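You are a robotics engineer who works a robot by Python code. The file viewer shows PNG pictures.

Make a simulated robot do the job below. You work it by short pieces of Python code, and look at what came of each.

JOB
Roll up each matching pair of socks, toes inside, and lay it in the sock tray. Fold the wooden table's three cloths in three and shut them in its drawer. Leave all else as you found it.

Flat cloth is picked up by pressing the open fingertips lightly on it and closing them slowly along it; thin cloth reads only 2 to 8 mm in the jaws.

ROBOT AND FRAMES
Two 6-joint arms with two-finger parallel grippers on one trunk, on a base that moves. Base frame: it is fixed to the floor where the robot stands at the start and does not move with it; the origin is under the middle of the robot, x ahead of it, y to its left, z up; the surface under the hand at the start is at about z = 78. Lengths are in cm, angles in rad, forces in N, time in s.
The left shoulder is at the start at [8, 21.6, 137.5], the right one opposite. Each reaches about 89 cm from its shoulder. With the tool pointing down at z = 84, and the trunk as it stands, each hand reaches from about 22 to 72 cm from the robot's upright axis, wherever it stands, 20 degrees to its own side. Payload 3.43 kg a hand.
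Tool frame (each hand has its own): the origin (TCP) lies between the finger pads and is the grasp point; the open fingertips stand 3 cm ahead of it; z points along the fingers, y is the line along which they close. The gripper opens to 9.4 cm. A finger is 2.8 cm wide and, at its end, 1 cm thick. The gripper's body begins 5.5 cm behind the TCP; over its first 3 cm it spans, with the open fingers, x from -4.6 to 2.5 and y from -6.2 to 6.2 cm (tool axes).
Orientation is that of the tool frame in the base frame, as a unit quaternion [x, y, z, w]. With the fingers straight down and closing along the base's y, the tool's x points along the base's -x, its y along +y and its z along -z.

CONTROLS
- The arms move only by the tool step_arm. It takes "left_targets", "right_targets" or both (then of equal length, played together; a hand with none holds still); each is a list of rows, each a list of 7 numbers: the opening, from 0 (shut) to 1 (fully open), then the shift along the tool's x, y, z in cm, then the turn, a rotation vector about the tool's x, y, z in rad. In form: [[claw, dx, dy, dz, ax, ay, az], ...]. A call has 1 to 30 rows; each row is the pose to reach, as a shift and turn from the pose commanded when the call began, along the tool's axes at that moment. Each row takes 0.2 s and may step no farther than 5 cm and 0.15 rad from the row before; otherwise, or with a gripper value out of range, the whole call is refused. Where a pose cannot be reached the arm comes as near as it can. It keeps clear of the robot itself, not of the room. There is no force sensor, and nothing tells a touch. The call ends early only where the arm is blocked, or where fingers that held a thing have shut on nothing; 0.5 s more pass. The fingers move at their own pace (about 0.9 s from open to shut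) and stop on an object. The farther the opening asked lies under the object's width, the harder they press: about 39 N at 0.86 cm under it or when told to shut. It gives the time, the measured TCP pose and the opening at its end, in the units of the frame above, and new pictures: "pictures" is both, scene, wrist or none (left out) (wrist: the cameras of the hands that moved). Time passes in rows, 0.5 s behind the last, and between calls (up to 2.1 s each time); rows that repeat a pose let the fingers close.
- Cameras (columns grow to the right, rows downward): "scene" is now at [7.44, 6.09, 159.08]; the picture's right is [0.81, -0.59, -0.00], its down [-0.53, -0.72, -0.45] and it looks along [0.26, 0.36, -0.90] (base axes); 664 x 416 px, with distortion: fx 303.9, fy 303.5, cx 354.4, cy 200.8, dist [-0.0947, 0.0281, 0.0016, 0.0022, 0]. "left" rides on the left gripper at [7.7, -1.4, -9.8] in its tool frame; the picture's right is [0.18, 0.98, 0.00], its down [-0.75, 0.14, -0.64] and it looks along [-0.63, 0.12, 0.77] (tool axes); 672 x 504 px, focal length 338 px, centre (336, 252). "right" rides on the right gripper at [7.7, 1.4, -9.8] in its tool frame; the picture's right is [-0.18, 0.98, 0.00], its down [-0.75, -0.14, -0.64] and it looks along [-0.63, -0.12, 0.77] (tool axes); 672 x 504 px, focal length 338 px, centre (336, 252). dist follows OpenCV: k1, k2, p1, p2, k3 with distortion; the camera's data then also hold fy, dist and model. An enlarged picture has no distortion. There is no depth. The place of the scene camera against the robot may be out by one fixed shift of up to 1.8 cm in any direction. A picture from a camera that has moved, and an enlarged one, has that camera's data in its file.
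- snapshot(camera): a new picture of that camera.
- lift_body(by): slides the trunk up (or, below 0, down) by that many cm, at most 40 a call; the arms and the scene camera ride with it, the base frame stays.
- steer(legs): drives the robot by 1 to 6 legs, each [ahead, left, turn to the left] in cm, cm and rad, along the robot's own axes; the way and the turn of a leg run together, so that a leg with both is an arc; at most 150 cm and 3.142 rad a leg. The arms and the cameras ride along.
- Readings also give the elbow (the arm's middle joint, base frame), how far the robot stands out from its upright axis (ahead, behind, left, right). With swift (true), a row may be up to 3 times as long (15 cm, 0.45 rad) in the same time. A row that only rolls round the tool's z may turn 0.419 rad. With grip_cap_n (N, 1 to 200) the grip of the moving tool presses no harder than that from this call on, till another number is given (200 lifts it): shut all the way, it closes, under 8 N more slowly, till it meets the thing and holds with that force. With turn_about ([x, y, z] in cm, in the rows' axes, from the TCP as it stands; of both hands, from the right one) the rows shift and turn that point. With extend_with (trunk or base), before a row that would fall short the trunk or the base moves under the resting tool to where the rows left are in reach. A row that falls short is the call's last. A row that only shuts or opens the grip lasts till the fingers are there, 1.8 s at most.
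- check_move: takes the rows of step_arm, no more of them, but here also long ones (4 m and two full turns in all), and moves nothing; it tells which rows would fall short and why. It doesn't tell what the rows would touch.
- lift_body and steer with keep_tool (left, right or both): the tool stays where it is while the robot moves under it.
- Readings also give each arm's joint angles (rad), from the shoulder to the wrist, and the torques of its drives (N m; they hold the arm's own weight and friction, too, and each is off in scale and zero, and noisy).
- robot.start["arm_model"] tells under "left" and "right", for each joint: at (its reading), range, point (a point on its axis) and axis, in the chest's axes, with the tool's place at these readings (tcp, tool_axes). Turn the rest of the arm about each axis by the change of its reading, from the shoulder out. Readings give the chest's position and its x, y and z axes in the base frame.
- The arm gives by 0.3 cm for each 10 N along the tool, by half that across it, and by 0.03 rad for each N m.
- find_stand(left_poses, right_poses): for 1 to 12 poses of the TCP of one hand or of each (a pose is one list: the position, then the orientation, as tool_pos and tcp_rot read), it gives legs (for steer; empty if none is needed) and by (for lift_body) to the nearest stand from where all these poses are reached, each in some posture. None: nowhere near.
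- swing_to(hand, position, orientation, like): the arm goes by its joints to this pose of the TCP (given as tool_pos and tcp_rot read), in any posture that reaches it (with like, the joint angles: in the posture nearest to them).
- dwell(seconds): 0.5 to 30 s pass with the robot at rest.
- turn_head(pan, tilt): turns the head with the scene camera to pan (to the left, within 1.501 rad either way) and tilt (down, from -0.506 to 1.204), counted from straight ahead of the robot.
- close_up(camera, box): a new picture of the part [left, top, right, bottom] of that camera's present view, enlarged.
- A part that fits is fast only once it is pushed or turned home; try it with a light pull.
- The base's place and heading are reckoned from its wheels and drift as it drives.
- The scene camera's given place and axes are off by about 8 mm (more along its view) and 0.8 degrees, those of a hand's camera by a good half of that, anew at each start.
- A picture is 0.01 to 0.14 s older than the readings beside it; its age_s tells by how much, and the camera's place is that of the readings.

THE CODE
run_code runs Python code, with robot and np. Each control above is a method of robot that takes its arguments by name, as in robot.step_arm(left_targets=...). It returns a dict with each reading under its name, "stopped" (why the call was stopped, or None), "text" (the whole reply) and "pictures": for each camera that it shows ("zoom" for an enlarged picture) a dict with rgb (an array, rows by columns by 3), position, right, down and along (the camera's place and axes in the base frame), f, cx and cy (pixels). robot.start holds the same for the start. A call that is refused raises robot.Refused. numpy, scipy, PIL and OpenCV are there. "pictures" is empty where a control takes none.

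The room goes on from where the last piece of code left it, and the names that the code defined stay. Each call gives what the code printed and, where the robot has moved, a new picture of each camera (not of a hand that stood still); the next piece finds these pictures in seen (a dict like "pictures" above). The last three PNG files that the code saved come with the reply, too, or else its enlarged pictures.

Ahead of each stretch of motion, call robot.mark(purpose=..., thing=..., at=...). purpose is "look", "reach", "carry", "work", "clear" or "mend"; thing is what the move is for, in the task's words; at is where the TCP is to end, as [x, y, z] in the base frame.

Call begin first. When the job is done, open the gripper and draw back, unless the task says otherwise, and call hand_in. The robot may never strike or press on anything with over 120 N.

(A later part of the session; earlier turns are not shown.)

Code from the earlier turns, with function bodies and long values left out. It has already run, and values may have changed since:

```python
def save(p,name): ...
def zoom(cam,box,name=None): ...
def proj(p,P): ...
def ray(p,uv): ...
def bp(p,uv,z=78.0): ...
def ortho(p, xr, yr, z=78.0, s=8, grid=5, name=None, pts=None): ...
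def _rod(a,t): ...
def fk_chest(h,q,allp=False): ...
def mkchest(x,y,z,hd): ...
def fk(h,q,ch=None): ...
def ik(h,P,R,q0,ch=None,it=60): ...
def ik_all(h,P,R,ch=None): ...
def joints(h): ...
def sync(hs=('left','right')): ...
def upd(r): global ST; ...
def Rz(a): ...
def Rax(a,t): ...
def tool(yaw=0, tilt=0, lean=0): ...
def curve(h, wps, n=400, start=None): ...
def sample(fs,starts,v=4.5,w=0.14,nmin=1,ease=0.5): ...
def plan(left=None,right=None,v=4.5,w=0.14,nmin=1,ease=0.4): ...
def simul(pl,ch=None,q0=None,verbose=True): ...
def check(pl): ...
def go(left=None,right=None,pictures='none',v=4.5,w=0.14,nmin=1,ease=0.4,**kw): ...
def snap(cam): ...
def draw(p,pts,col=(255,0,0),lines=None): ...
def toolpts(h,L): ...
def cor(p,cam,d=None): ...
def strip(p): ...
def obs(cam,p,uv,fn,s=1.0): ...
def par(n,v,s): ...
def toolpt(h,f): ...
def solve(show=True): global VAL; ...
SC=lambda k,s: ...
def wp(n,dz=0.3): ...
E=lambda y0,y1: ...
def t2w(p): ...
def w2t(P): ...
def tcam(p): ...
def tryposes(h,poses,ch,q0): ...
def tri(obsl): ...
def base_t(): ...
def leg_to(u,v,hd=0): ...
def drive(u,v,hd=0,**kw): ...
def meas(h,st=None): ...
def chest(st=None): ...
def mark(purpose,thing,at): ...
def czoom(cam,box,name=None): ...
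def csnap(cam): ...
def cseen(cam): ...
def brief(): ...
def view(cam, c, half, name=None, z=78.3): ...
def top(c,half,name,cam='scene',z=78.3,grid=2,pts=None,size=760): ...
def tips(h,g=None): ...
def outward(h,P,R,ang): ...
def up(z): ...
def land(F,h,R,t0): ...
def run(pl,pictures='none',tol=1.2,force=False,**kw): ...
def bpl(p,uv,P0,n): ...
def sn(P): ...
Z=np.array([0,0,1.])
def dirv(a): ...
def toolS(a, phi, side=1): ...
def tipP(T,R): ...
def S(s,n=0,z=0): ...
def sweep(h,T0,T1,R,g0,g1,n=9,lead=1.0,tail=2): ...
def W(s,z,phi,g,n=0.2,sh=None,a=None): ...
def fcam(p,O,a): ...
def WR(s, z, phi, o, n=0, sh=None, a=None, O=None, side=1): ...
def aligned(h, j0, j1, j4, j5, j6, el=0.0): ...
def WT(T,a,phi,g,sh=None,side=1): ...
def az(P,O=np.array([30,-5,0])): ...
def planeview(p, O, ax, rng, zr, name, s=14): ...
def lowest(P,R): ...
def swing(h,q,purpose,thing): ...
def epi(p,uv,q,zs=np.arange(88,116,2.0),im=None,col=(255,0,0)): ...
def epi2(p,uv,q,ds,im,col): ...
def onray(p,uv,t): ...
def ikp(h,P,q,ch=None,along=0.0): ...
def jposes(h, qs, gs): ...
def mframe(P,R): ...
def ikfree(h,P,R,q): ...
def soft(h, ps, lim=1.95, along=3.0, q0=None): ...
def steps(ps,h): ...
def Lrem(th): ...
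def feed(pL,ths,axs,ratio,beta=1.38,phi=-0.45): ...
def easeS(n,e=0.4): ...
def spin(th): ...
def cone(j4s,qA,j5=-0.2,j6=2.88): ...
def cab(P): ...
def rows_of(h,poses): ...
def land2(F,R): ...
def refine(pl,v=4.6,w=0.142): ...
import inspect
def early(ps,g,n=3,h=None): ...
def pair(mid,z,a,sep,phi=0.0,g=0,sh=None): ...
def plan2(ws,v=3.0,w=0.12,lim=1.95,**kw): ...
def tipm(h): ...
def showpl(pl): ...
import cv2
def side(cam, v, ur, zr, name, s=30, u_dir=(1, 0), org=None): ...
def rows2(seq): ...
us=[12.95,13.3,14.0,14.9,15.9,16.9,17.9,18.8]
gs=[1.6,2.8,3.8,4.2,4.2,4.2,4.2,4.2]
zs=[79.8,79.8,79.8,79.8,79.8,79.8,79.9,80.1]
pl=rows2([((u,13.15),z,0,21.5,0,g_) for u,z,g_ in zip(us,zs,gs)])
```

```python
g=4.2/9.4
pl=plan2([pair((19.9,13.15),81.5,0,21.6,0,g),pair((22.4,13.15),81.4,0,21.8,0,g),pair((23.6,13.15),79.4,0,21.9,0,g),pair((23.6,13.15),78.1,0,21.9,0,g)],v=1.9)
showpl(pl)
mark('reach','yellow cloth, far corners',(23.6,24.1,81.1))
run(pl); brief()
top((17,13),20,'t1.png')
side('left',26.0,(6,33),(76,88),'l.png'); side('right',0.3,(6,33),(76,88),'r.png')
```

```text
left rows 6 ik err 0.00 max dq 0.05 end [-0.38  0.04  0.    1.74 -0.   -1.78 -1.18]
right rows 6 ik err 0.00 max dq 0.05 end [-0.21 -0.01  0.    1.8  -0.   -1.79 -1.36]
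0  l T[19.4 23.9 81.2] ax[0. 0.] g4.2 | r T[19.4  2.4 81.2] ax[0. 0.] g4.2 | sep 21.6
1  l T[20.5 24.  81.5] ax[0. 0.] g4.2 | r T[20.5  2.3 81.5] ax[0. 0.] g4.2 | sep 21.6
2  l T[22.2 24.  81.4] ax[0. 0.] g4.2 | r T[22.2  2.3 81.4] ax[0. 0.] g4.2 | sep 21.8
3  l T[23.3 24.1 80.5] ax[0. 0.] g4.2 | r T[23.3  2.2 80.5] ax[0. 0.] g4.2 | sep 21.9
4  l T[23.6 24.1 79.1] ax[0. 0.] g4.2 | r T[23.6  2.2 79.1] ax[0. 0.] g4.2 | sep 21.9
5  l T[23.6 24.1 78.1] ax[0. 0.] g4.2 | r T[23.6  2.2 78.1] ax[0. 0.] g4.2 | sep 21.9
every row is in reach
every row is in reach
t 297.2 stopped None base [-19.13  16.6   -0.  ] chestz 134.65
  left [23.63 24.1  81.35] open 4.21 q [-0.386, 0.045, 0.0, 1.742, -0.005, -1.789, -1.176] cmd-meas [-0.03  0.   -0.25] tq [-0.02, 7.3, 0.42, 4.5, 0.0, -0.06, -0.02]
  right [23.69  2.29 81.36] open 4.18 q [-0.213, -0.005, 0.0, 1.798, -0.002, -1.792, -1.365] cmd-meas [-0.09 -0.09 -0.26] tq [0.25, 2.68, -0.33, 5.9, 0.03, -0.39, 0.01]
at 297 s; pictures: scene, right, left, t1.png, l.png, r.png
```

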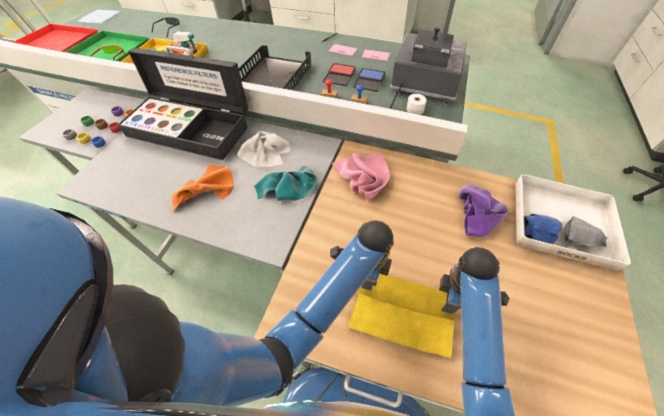

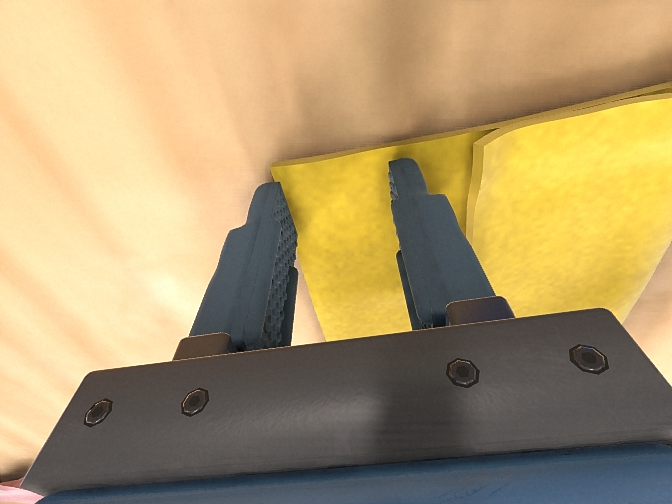

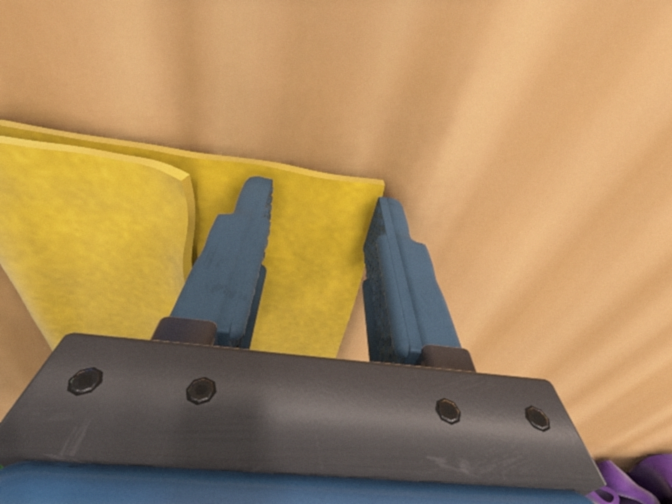

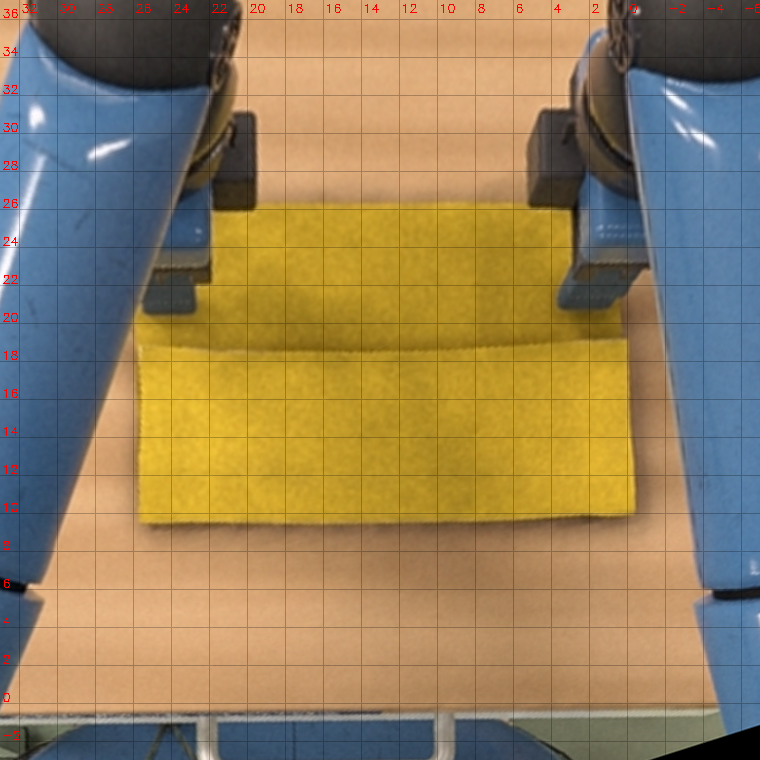

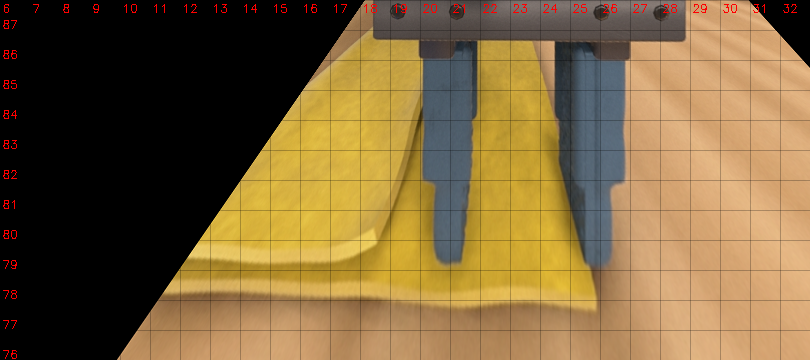

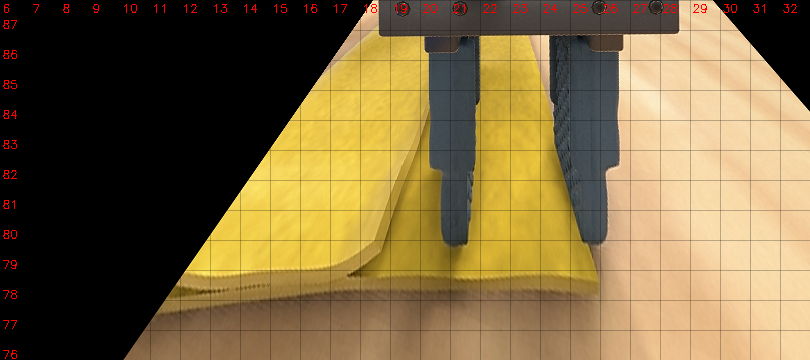

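```python
def pinch2(mid0,mid1,a,sep,gc,z=78.1,n=5,lead=1.0):
    seq=[]
    for k in range(1,n+2):
        f=np.clip((k-lead*0.75)/(n+1-lead*0.75),0,1); fg=np.clip(k/n,0,1)
        seq.append((np.array(mid0)+(np.array(mid1)-np.array(mid0))*f,z+(0.04*k if k>n else 0),a,sep,0,gc*(1-fg)))
    seq.append((np.array(mid1),z+0.35,a,sep,0,0))
    return rows2(seq)
mark('reach','yellow cloth, far corners',(22.1,24.1,81.4))
run(pinch2((23.6,13.15),(22.1,13.15),0,21.9,4.2)); brief()
czoom('left',[168,126,504,378],'l.png'); czoom('right',[168,126,504,378],'r.png')
```

```text
t 299.3 stopped None base [-19.14  16.6   -0.  ] chestz 134.59
  left [22.18 24.1  81.43] open 0.5 q [-0.401, 0.005, 0.0, 1.792, -0.005, -1.796, -1.161] cmd-meas [-0.08  0.    0.02] tq [-0.23, 7.45, 0.39, 5.76, -0.06, -0.18, -0.01]
  right [22.13  2.27 81.49] open 0.47 q [-0.223, -0.049, 0.0, 1.854, -0.005, -1.799, -1.356] cmd-meas [-0.03 -0.07 -0.04] tq [-0.48, 3.64, -0.17, 7.77, 0.13, -0.41, 0.07]
at 299 s; pictures: scene, right, left, l.png, r.png
```

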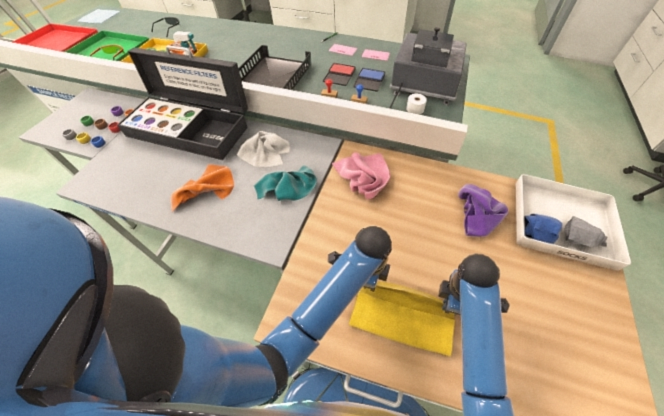

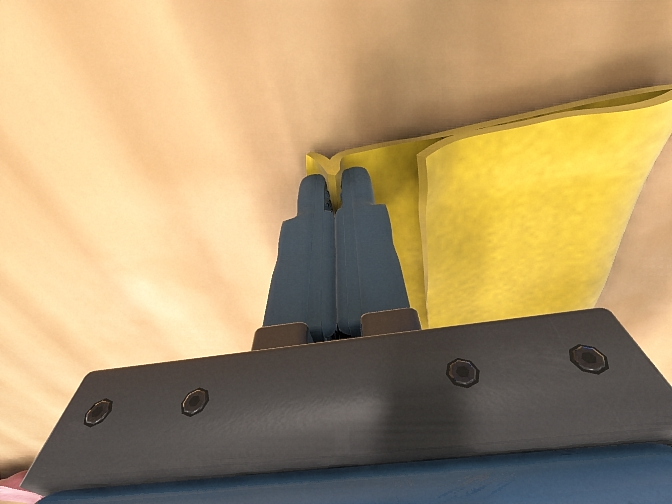

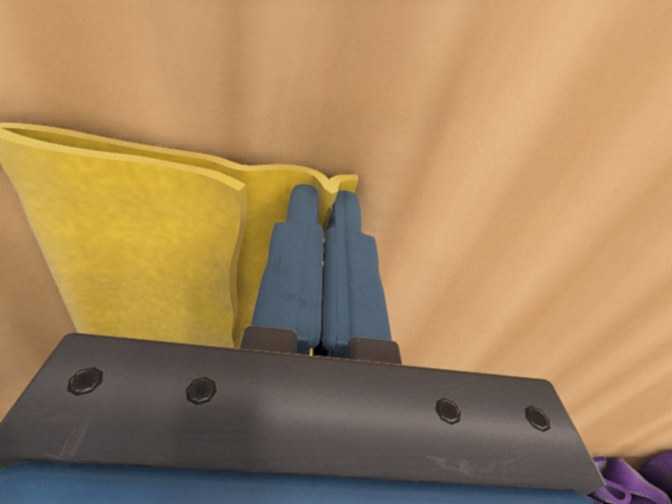

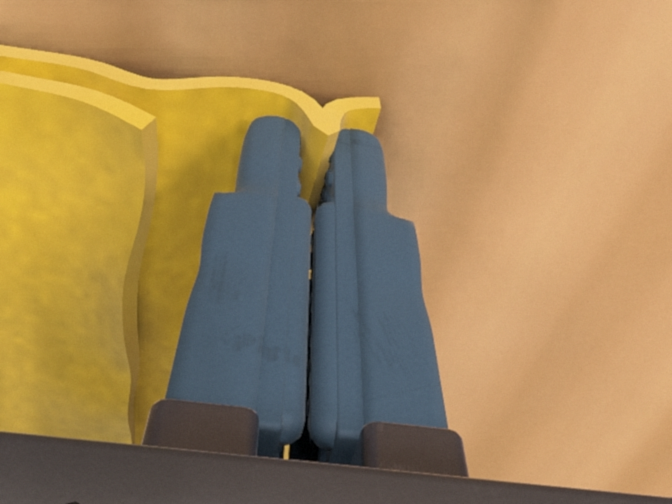

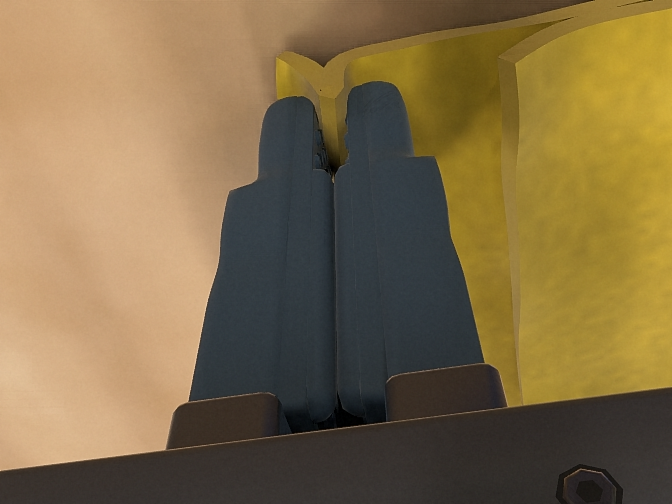

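```python
pl=plan2([pair((21.4,13.15),80.9,0,21.9),pair((19.4,13.15),82.7,0,21.9),pair((17.0,13.15),82.4,0,21.9),pair((15.8,13.15),80.7,0,21.9)],v=1.7)
simul(pl)
mark('work','yellow cloth: second fold',(15.8,24.1,83.7))
run(pl); brief()
top((15,13),18,'t1.png')
side('left',25.9,(3,30),(76,88),'l.png'); side('right',0.2,(3,30),(76,88),'r.png')
```

```text
left rows 7 ik err 0.00 max dq 0.06 end [-0.48 -0.14  0.    2.02  0.   -1.88 -1.08]
right rows 7 ik err 0.00 max dq 0.06 end [-0.27 -0.21  0.    2.08  0.   -1.87 -1.31]
t 301.3 stopped None base [-19.13  16.6   -0.  ] chestz 134.61
  left [15.79 24.06 83.63] open 0.5 q [-0.487, -0.141, 0.0, 2.014, -0.005, -1.873, -1.075] cmd-meas [0.01 0.04 0.07] tq [0.56, 6.31, 0.33, 6.46, -0.02, -0.03, -0.06]
  right [15.76  2.25 83.65] open 0.4 q [-0.272, -0.209, 0.0, 2.077, -0.003, -1.864, -1.307] cmd-meas [ 0.04 -0.05  0.05] tq [0.24, 2.98, -0.28, 8.89, -0.05, -0.19, 0.02]
at 301 s; pictures: scene, right, left, t1.png, l.png, r.png
```

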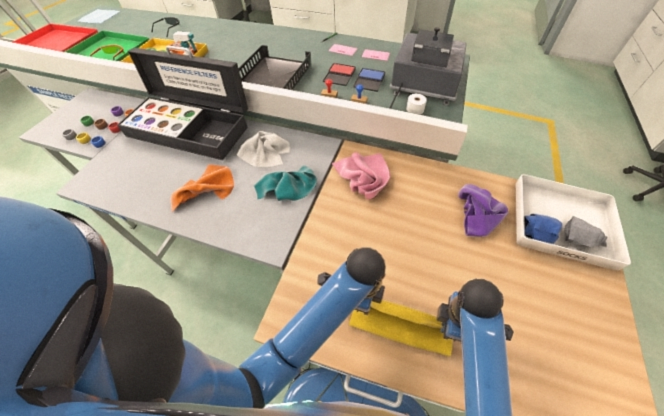

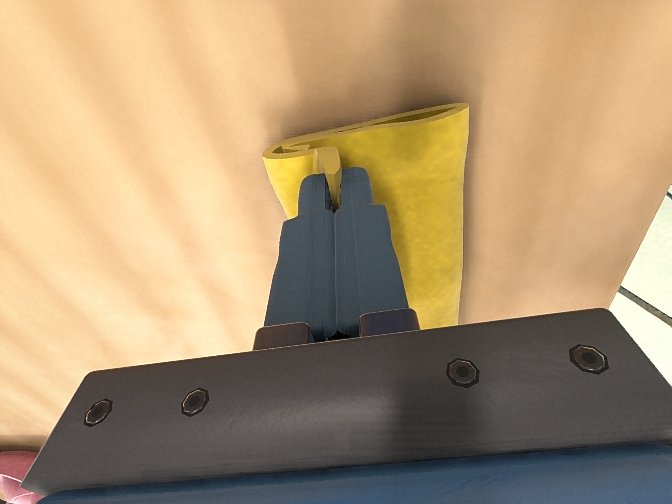

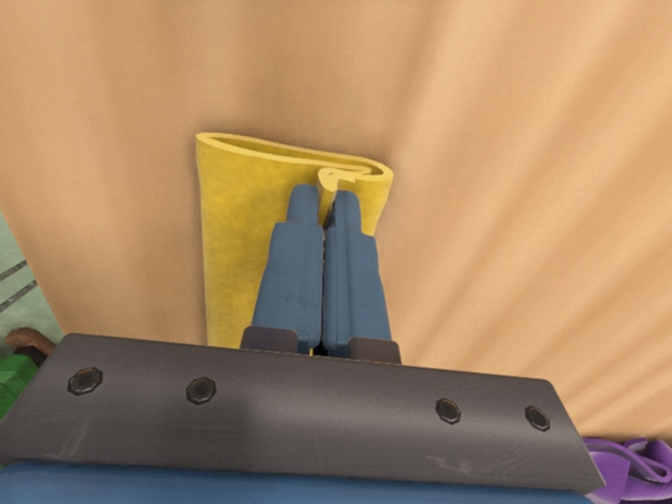

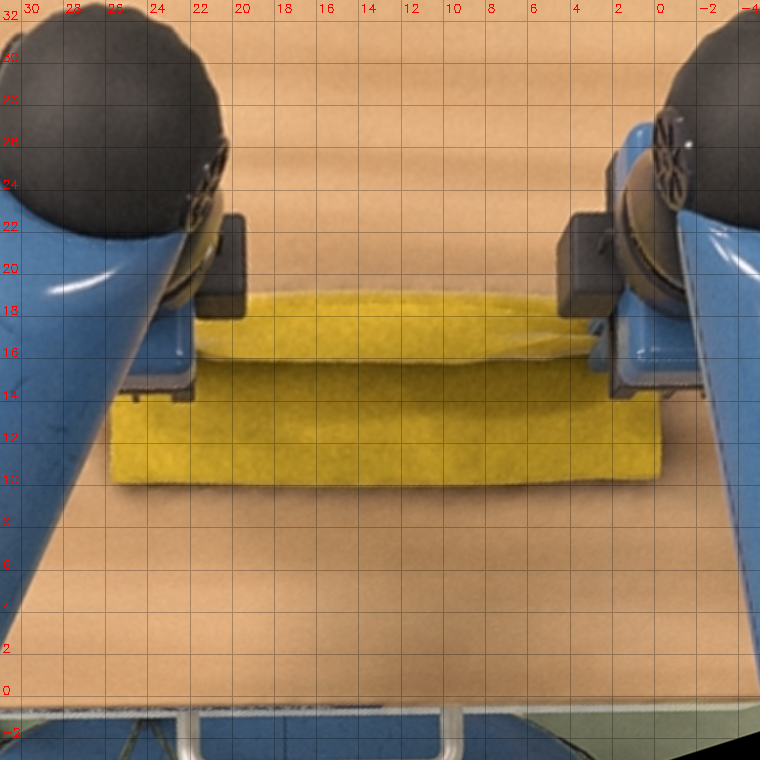

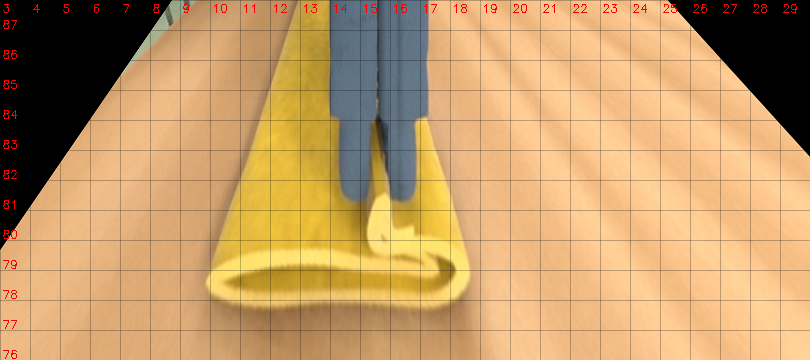

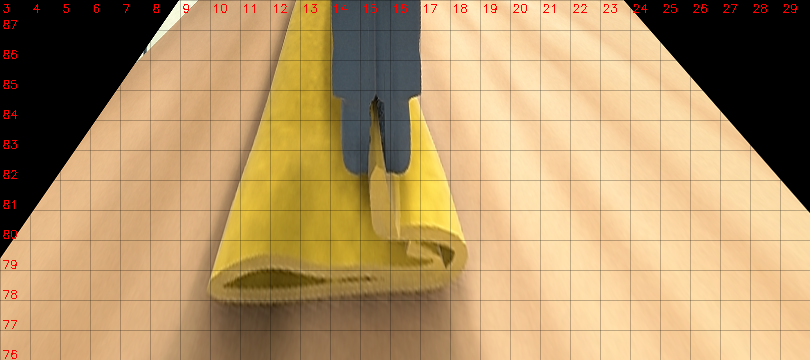

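```python
du=np.array([0.15,0.5,1.2,2.1,3.1,4.1,5.1,6.0,6.7,7.0]); gs=[1.6,2.8,3.8,4.2,4.2,4.2,4.2,4.2,4.2,4.2]; dz=[0,0,0,0,0,0,0.1,0.4,1.6,3.2]
pl=rows2([((15.8-d_,13.15),80.6+z_,0,21.9,0,g_) for d_,z_,g_ in zip(du,dz,gs)])
simul(pl)
mark('clear','yellow cloth: let go of the second flap',(8.8,24.1,86.8))
run(pl); brief()
top((15,13),18,'t1.png')
side('left',25.9,(3,30),(76,88),'l.png'); side('right',0.2,(3,30),(76,88),'r.png')
```

```text
left rows 10 ik err 0.01 max dq 0.05 end [-0.62 -0.29  0.    2.25  0.   -1.95 -0.95]
right rows 10 ik err 0.01 max dq 0.05 end [-0.35 -0.38  0.    2.31  0.   -1.93 -1.22]
t 303.7 stopped None base [-19.13  16.6   -0.  ] chestz 134.6
  left [ 8.81 23.99 86.67] open 4.25 q [-0.628, -0.29, 0.0, 2.241, -0.007, -1.951, -0.935] cmd-meas [-0.02  0.11  0.13] tq [0.61, 3.81, 0.33, 6.19, 0.04, -0.04, -0.09]
  right [ 8.76  2.27 86.73] open 4.21 q [-0.363, -0.384, 0.0, 2.313, -0.005, -1.925, -1.216] cmd-meas [ 0.04 -0.07  0.07] tq [0.39, 0.93, -0.27, 8.27, 0.1, -0.24, -0.02]
at 304 s; pictures: scene, right, left, t1.png, l.png, r.png
```

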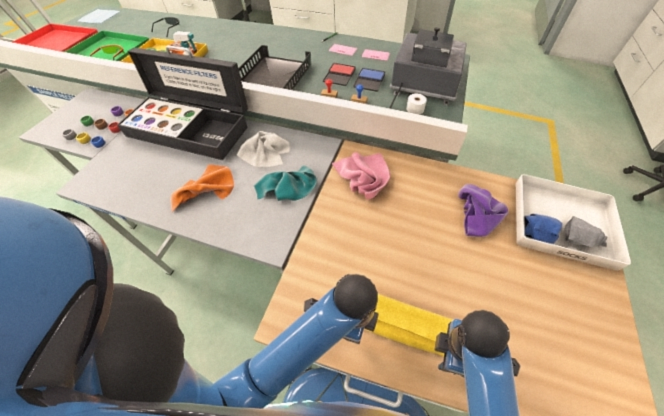

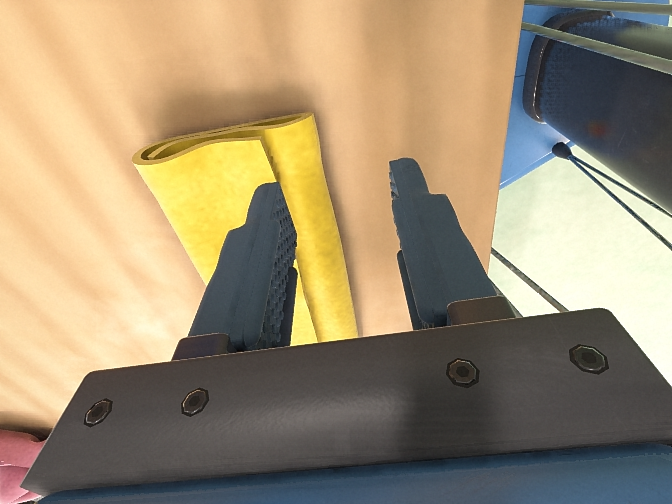

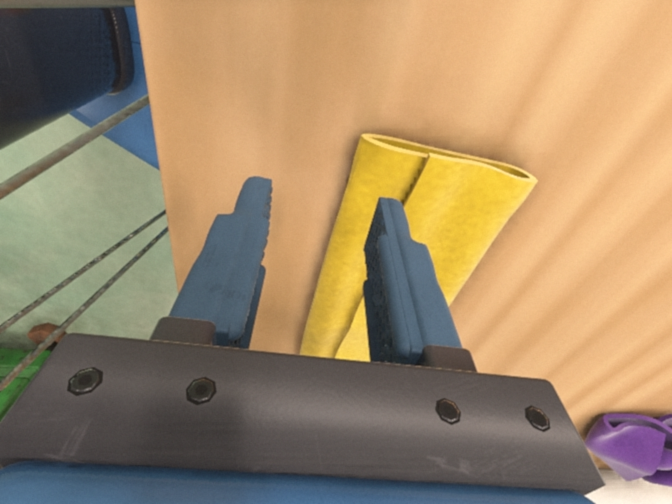

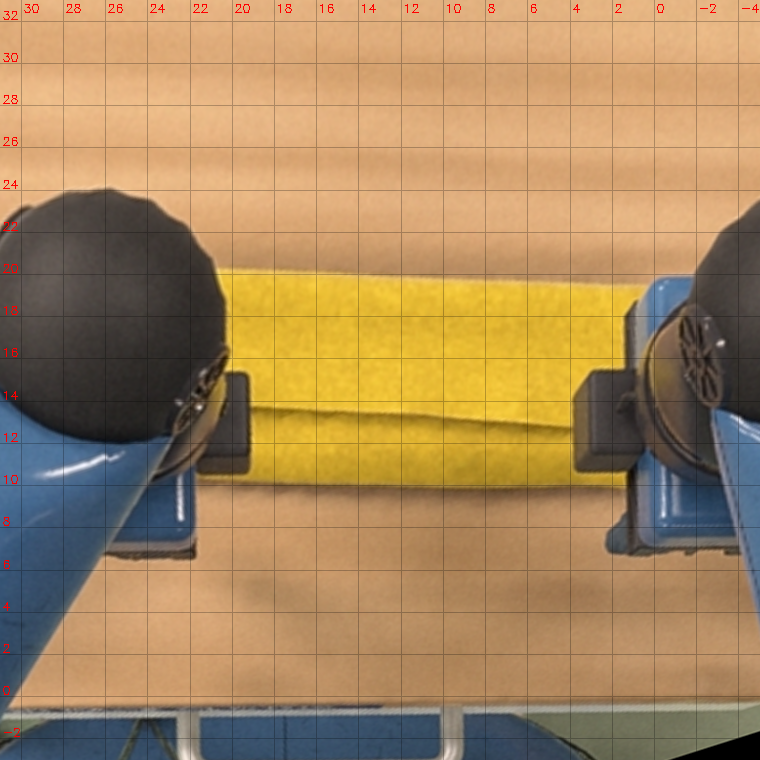

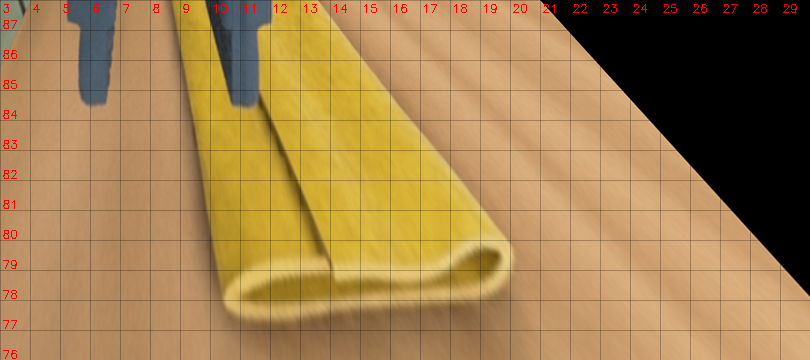

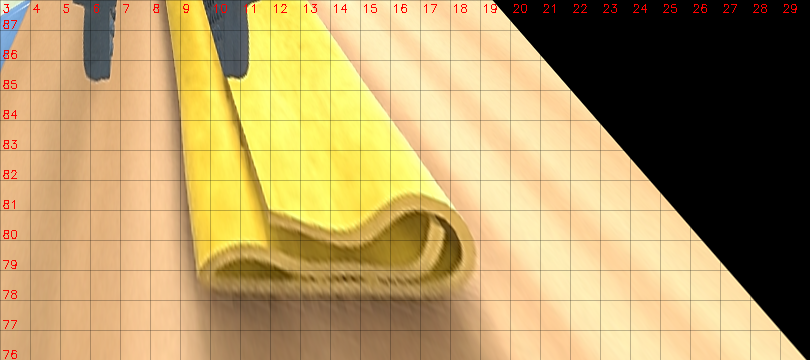

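```python
view('scene',(60,37),15,'a.png',z=80); top((60,37),15,'t1.png',z=80); view('scene',(55,-3),14,'b.png',z=80)
```

```text
at 304 s; pictures: a.png, t1.png, b.png
```

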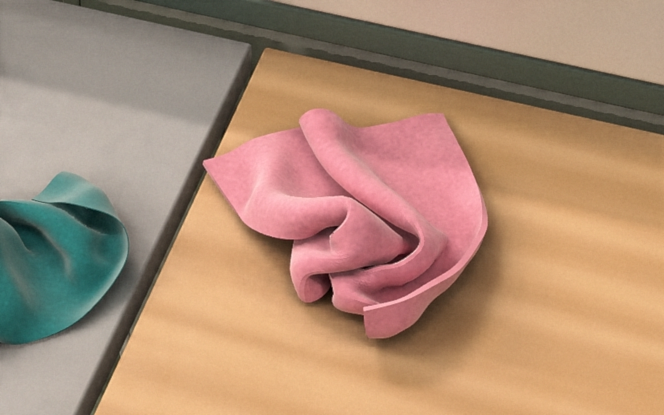

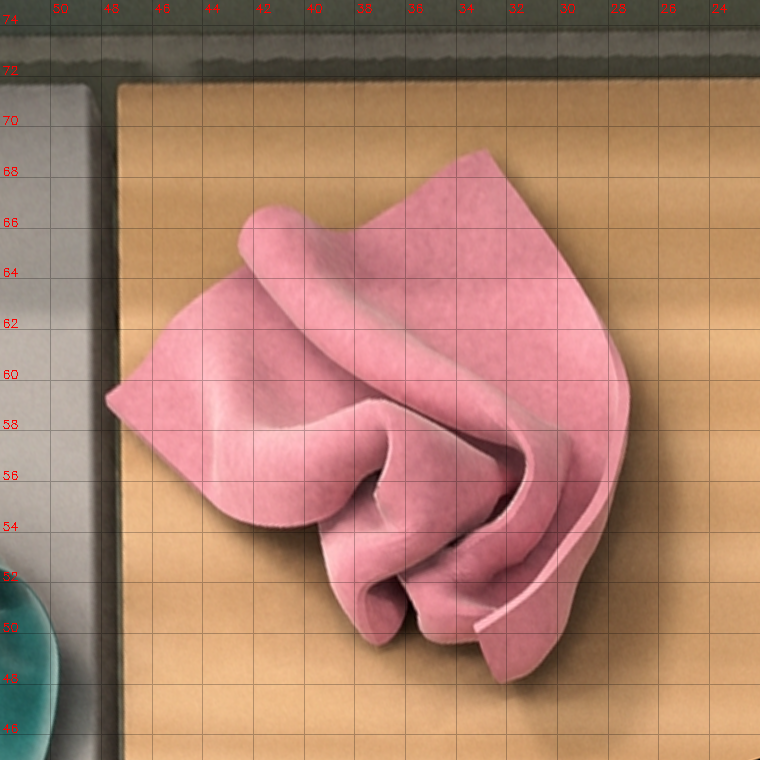

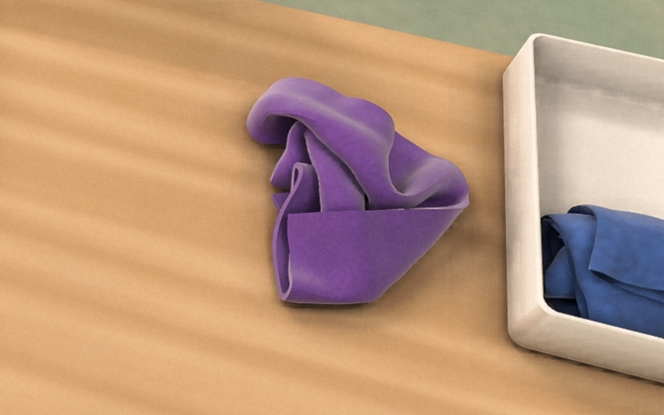

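```python
def WR(T,R,g,sh=None):
    w=(tipP(T,R),R,g); return w+(sh,) if sh else w
Rp=tool(-0.7,0.25); g=3.0/9.4
print(Rp.round(2))
pl=plan(left=[WR((22,27,87.5),tool(-1.25,0.1),g),WR((46.5,33.2,88.0),Rp,g)],v=4.5)
pl={'left':soft('left',pl['left'])}; pl=refine(pl); showpl(pl)
print([round(ik('left',tipP((49,32.5,80.5),tool(-0.7,t)),tool(-0.7,t),simul(pl,verbose=False)['left'][-1])[1],2) for t in (0,0.15,0.25)])
```

```text
[[-0.74  0.64  0.19]
 [ 0.62  0.76 -0.16]
 [-0.25  0.   -0.97]]
left rows 11 ik err 0.00 max dq 0.13 end [-0.02  0.52  0.    1.34  0.16 -1.67 -0.65]
0  l T[11.1 24.6 84.7] ax[ 0.02 -0.03] g4.0 |
1  l T[14.  25.2 85.8] ax[ 0.06 -0.06] g3.7 |
2  l T[17.4 26.  86.8] ax[ 0.09 -0.09] g3.4 |
3  l T[21.2 26.8 87.5] ax[ 0.1  -0.11] g3.1 |
4  l T[25.2 27.8 87.6] ax[ 0.1  -0.12] g3.0 |
5  l T[29.3 28.8 87.7] ax[ 0.09 -0.13] g3.0 |
6  l T[33.4 29.8 87.8] ax[ 0.1  -0.14] g3.0 |
7  l T[37.3 30.8 87.9] ax[ 0.13 -0.15] g3.0 |
8  l T[40.9 31.7 88. ] ax[ 0.15 -0.15] g3.0 |
9  l T[44.  32.5 88. ] ax[ 0.17 -0.16] g3.0 |
10  l T[46.5 33.2 88. ] ax[ 0.19 -0.16] g3.0 |
every row is in reach
every row is in reach
[np.float64(0.0), np.float64(0.0), np.float64(0.0)]
at 304 s; pictures: scene
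```

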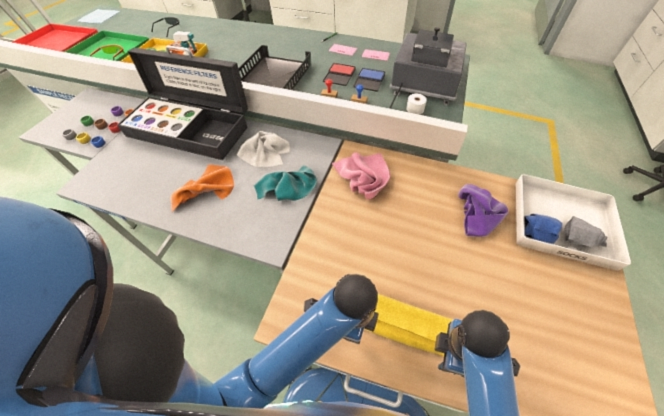

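```python
pA=view('scene',(53,33),9,'a.png',z=80)
Rp=tool(-0.7,0.12)
pl=plan(left=[WR((22,27,87.5),tool(-1.25,0.08),g),WR((48.0,32.6,87.0),Rp,g)],v=4.5)
pl=refine({'left':soft('left',pl['left'])})
mark('reach','pink cloth, near corner',tipP((48.0,32.6,87.0),Rp))
run(pl); brief()
pB=czoom('left',[168,60,504,312],'l.png')
```

```text
t 306.4 stopped None base [-19.13  16.6   -0.  ] chestz 134.6
  left [47.8  32.89 89.92] open 3.06 q [-0.063, 0.651, 0.0, 1.107, 0.063, -1.669, -0.616] cmd-meas [-0.07 -0.06  0.06] tq [-0.32, 18.84, 0.38, 6.87, -0.04, 0.19, -0.05]
  right [ 8.82  2.25 86.71] open 4.21 q [-0.363, -0.384, 0.0, 2.311, -0.005, -1.925, -1.218] cmd-meas [-0.02 -0.05  0.09] tq [-0.14, 0.88, -0.13, 8.77, 0.05, -0.22, -0.04]
at 306 s; pictures: scene, left, a.png, l.png
```

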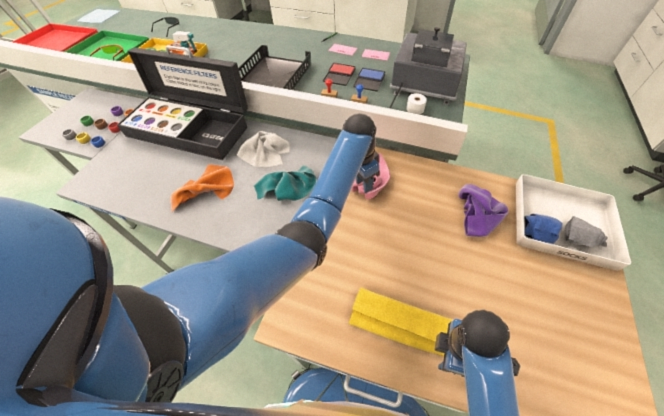

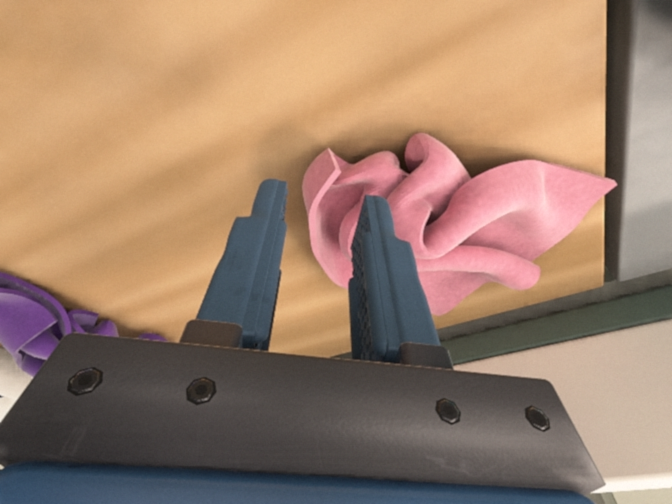

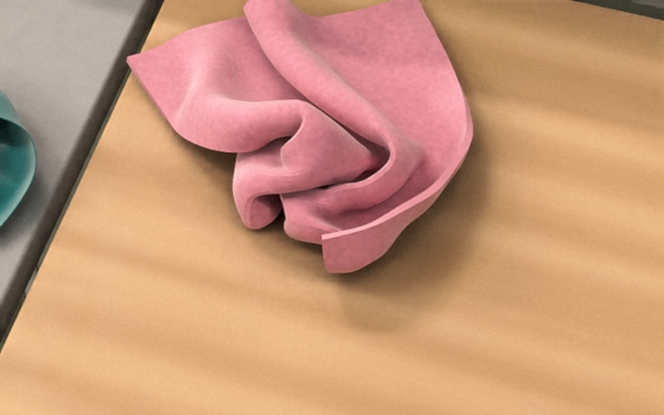

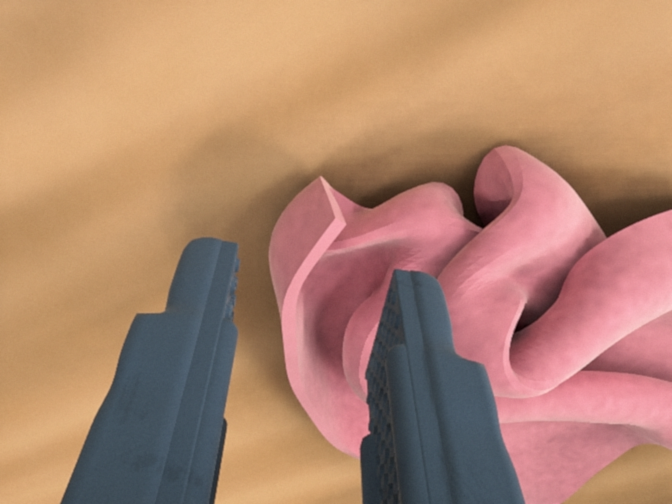

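```python
print(tri([(pA,(323,237)),(pB,(340,221))]))
def curve_tri(pA,ptsA,pB,polyB):
    polyB=np.array(polyB,float); d=np.r_[0,np.cumsum(np.linalg.norm(np.diff(polyB,axis=0),axis=1))]
    t=np.linspace(0,d[-1],300); Q=np.c_[np.interp(t,d,polyB[:,0]),np.interp(t,d,polyB[:,1])]
    for uv in ptsA:
        zs=np.arange(78,88,0.05); P=np.array([bp(pA,uv,z) for z in zs]); U=proj(pB,P)
        D=np.linalg.norm(U[:,None]-Q[None],axis=2); i,j=np.unravel_index(D.argmin(),D.shape); print(uv,P[i].round(2),D.min().round(1),Q[j].round())
curve_tri(pA,[(323,237),(345,232),(370,224),(400,210),(425,194)],pB,[(340,221),(310,258),(293,290),(289,320),(294,365)])
print(tri([(pA,(326,270)),(pB,(323,178))]))
print(tri([(pA,(130,57)),(csnap('left'),(616,184))]))
```

```text
[49.10295338 32.84338679 81.70868696]
(323, 237) [49.02 32.89 81.6 ] 10.2 [340. 221.]
(345, 232) [49.77 31.89 81.5 ] 0.2 [322. 243.]
(370, 224) [50.36 30.69 81.95] 0.3 [297. 282.]
(400, 210) [51.91 29.45 81.75] 0.2 [290. 327.]
(425, 194) [53.7  28.49 81.35] 0.3 [294. 363.]
[48.74702975 32.44094033 79.40625463]
[59.57181472 47.5637582  79.8756493 ]
at 306 s; pictures: none, as the robot has not moved
```

```python
Rg=tool(-0.87,0.05); n_=dirv(0.7)
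Tg=np.array([50.0,31.55,80.2])-0.3*n_; g=2.4/9.4
pl=plan(left=[WR(Tg+up(3.2),Rg,g),WR(Tg,Rg,g)],v=2.0); pl['left']=early(pl['left'],g,1,'left')
simul(pl); mark('reach','pink cloth, near corner',tipP(Tg,Rg))
run(pl); brief()
pB=czoom('left',[168,60,504,312],'l.png')
```

```text
left rows 5 ik err 0.00 max dq 0.14 end [-0.09  0.84  0.    0.55  0.04 -1.35 -0.78]
t 307.7 stopped None base [-19.13  16.6   -0.  ] chestz 134.61
  left [49.65 31.55 83.1 ] open 2.34 q [-0.094, 0.838, 0.0, 0.548, 0.03, -1.351, -0.77] cmd-meas [ 0.03 -0.08  0.1 ] tq [0.41, 21.07, 0.3, 6.41, 0.0, -0.05, -0.04]
  right [ 8.81  2.26 86.71] open 4.21 q [-0.363, -0.384, 0.0, 2.311, -0.005, -1.925, -1.218] cmd-meas [-0.01 -0.06  0.09] tq [-0.16, 0.57, 0.12, 8.54, 0.08, -0.18, 0.02]
at 308 s; pictures: scene, left, l.png
```

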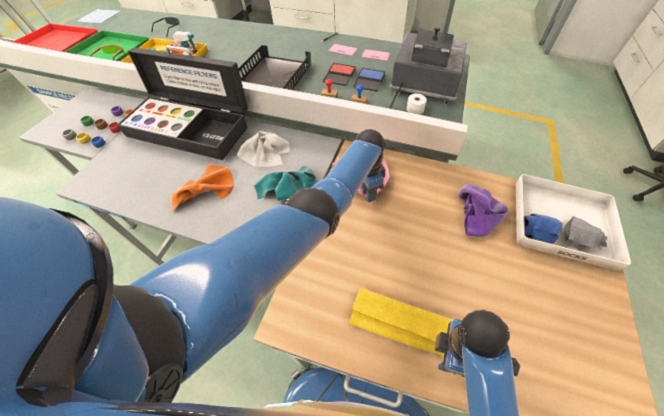

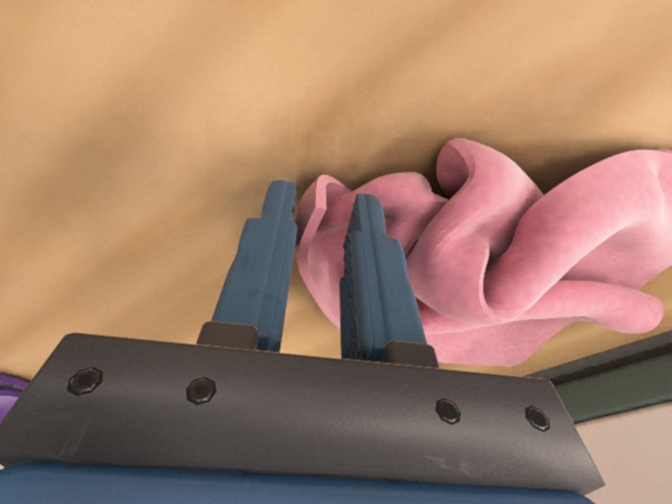

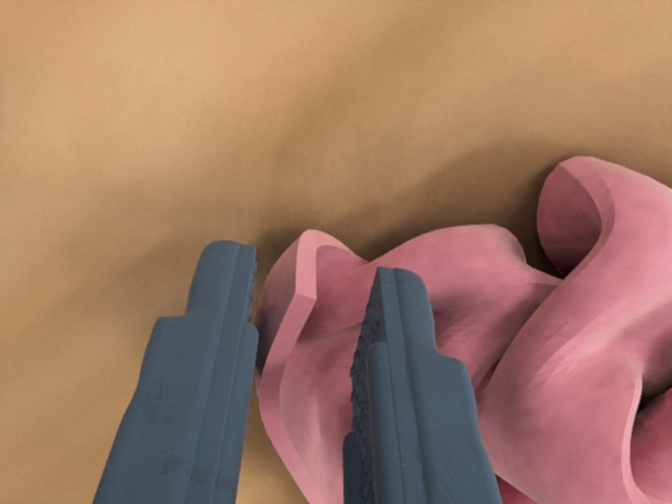

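```python
ps=[(tipP(Tg+n_*0.05*k+up(0.04*k),Rg),Rg,gg) for k,gg in zip((1,2,3),(0.1,0,0))]
run({'left':[(tipP(Tg,Rg),Rg,0)]}); brief()
pB=czoom('left',[168,60,504,312],'l.png')
```

```text
t 308.8 stopped None base [-19.13  16.6   -0.  ] chestz 134.61
  left [49.66 31.55 83.11] open 0.29 q [-0.094, 0.838, 0.0, 0.548, 0.03, -1.349, -0.778] cmd-meas [ 0.02 -0.08  0.09] tq [0.1, 20.76, 0.38, 6.55, -0.03, 0.04, -0.03]
  right [ 8.8   2.26 86.72] open 4.21 q [-0.363, -0.384, 0.0, 2.311, -0.005, -1.925, -1.218] cmd-meas [-0.   -0.06  0.08] tq [-0.2, 0.59, 0.09, 8.67, -0.01, -0.13, 0.01]
at 309 s; pictures: scene, left, l.png
```

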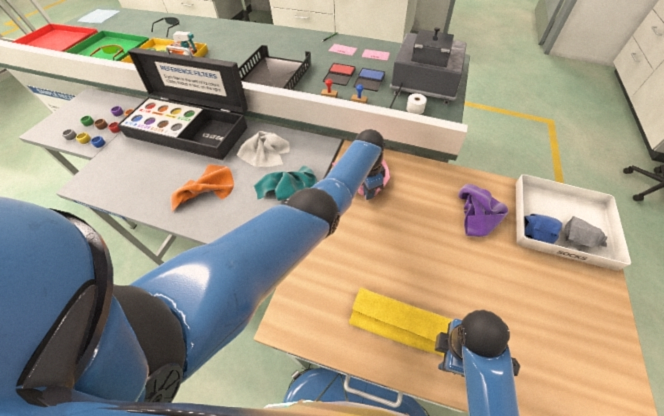

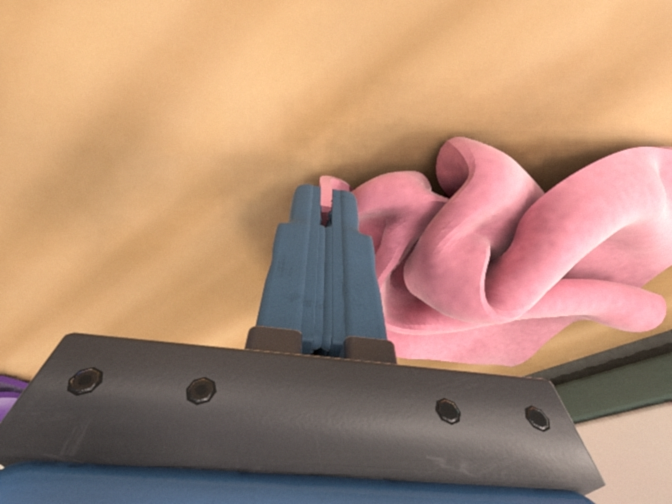

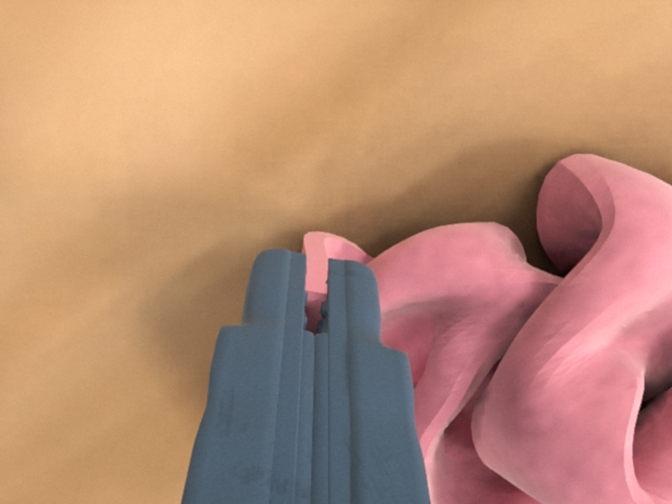

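```python
Rd=tool(-0.87,0.0)
pl=plan(left=[WR((46.0,28.3,83.2),Rg,0),WR((34,18.7,83.2),Rd,0),WR((26.5,12.8,82.0),Rd,0)],v=3.2)
pl=refine({'left':soft('left',pl['left'])}); simul(pl)
mark('work','pink cloth: spread it',(26.5,12.8,85))
run(pl); brief()
top((38,22),26,'t1.png')
```

```text
left rows 12 ik err 0.01 max dq 0.20 end [-0.59  0.27  0.    1.56  0.   -1.84 -0.27]
t 311.8 stopped None base [-19.14  16.61  -0.  ] chestz 134.61
  left [26.53 12.8  84.84] open 0.29 q [-0.597, 0.276, 0.0, 1.557, -0.007, -1.834, -0.269] cmd-meas [-0.03 -0.    0.16] tq [0.62, 14.05, 0.39, 6.33, 0.08, -0.06, -0.09]
  right [ 8.8   2.26 86.72] open 4.21 q [-0.363, -0.384, 0.0, 2.311, -0.005, -1.925, -1.218] cmd-meas [-0.   -0.06  0.08] tq [-0.17, 0.5, -0.3, 8.81, 0.0, -0.16, 0.01]
at 312 s; pictures: scene, left, t1.png
```

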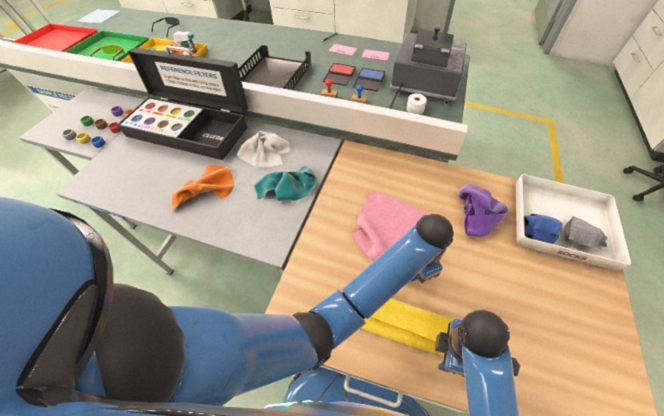

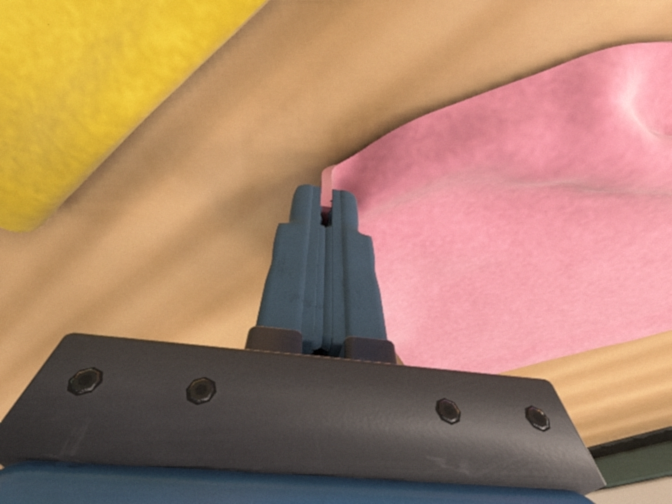

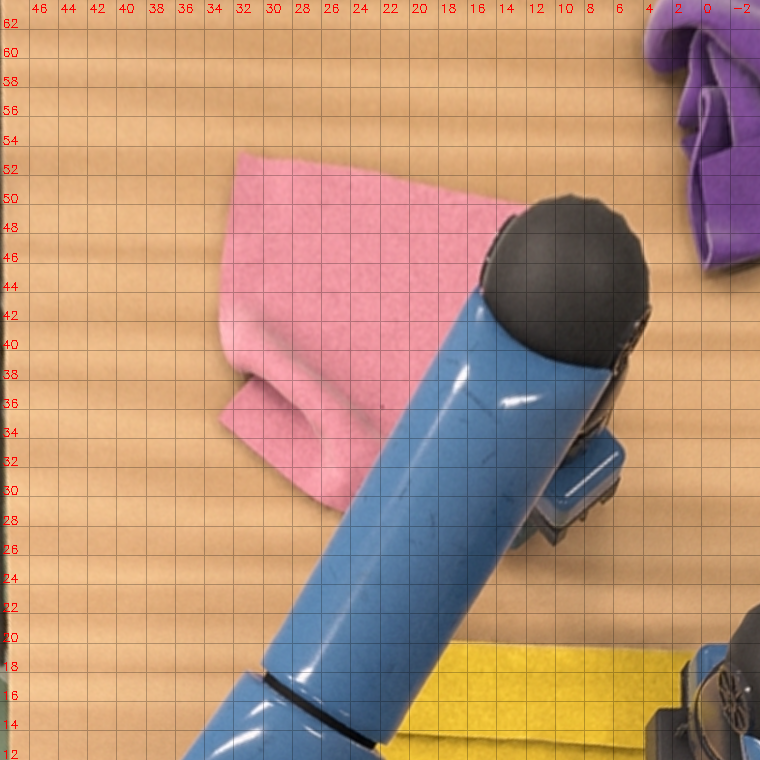

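```python
pl=plan(left=[WR((25.9,12.3,80.4),Rd,0),WR((25.0,11.6,79.1),Rd,0)],v=1.4)
mark('carry','pink cloth: lay its corner flat',(25.0,11.6,82.1))
ps=pl['left']
g=2.8/9.4
dd=-dirv(0.7)
ps+= [WR(np.array((25.0,11.6,79.1))+dd*x+up(z),Rd,gg) for x,z,gg in [(0.12,0,0.16),(0.4,0,g),(1.0,0.1,g),(1.4,0.9,g),(1.4,2.6,g)]]
simul({'left':ps}); run({'left':ps})
a=-0.62; d=dirv(a); r_=dirv(a-np.pi/2)
TH_=np.array([35.3,33.0,78.1])+1.9*r_+1.5*d
pl=plan(left=[WR((26,15,84),tool(-1.2),g),WT(TH_+up(5.5),a,0,g,side=-1)],v=4.2)
pl=refine({'left':soft('left',pl['left'])}); simul(pl)
mark('reach','pink cloth, near-left corner',TH_+up(8.5))
run(pl); brief()
top((36,22),22,'t1.png'); pB=czoom('left',[168,0,504,252],'l.png')
```

```text
left rows 8 ik err 0.00 max dq 0.05 end [-0.67  0.25  0.    1.59  0.   -1.84 -0.2 ]
left rows 12 ik err 0.00 max dq 0.18 end [-0.16  0.33  0.    1.53  0.   -1.86 -2.03]
t 316.6 stopped None base [-19.13  16.6   -0.  ] chestz 134.61
  left [35.43 30.64 86.59] open 2.77 q [-0.157, 0.33, 0.0, 1.532, -0.002, -1.864, -2.025] cmd-meas [-0.01 -0.06  0.01] tq [-0.26, 13.98, 0.35, 6.55, -0.11, 0.04, -0.09]
  right [ 8.8   2.27 86.72] open 4.21 q [-0.363, -0.384, 0.0, 2.311, -0.005, -1.925, -1.218] cmd-meas [-0.   -0.07  0.08] tq [-0.23, 0.5, -0.39, 8.6, 0.05, -0.2, 0.05]
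at 317 s; pictures: scene, left, t1.png, l.png
```

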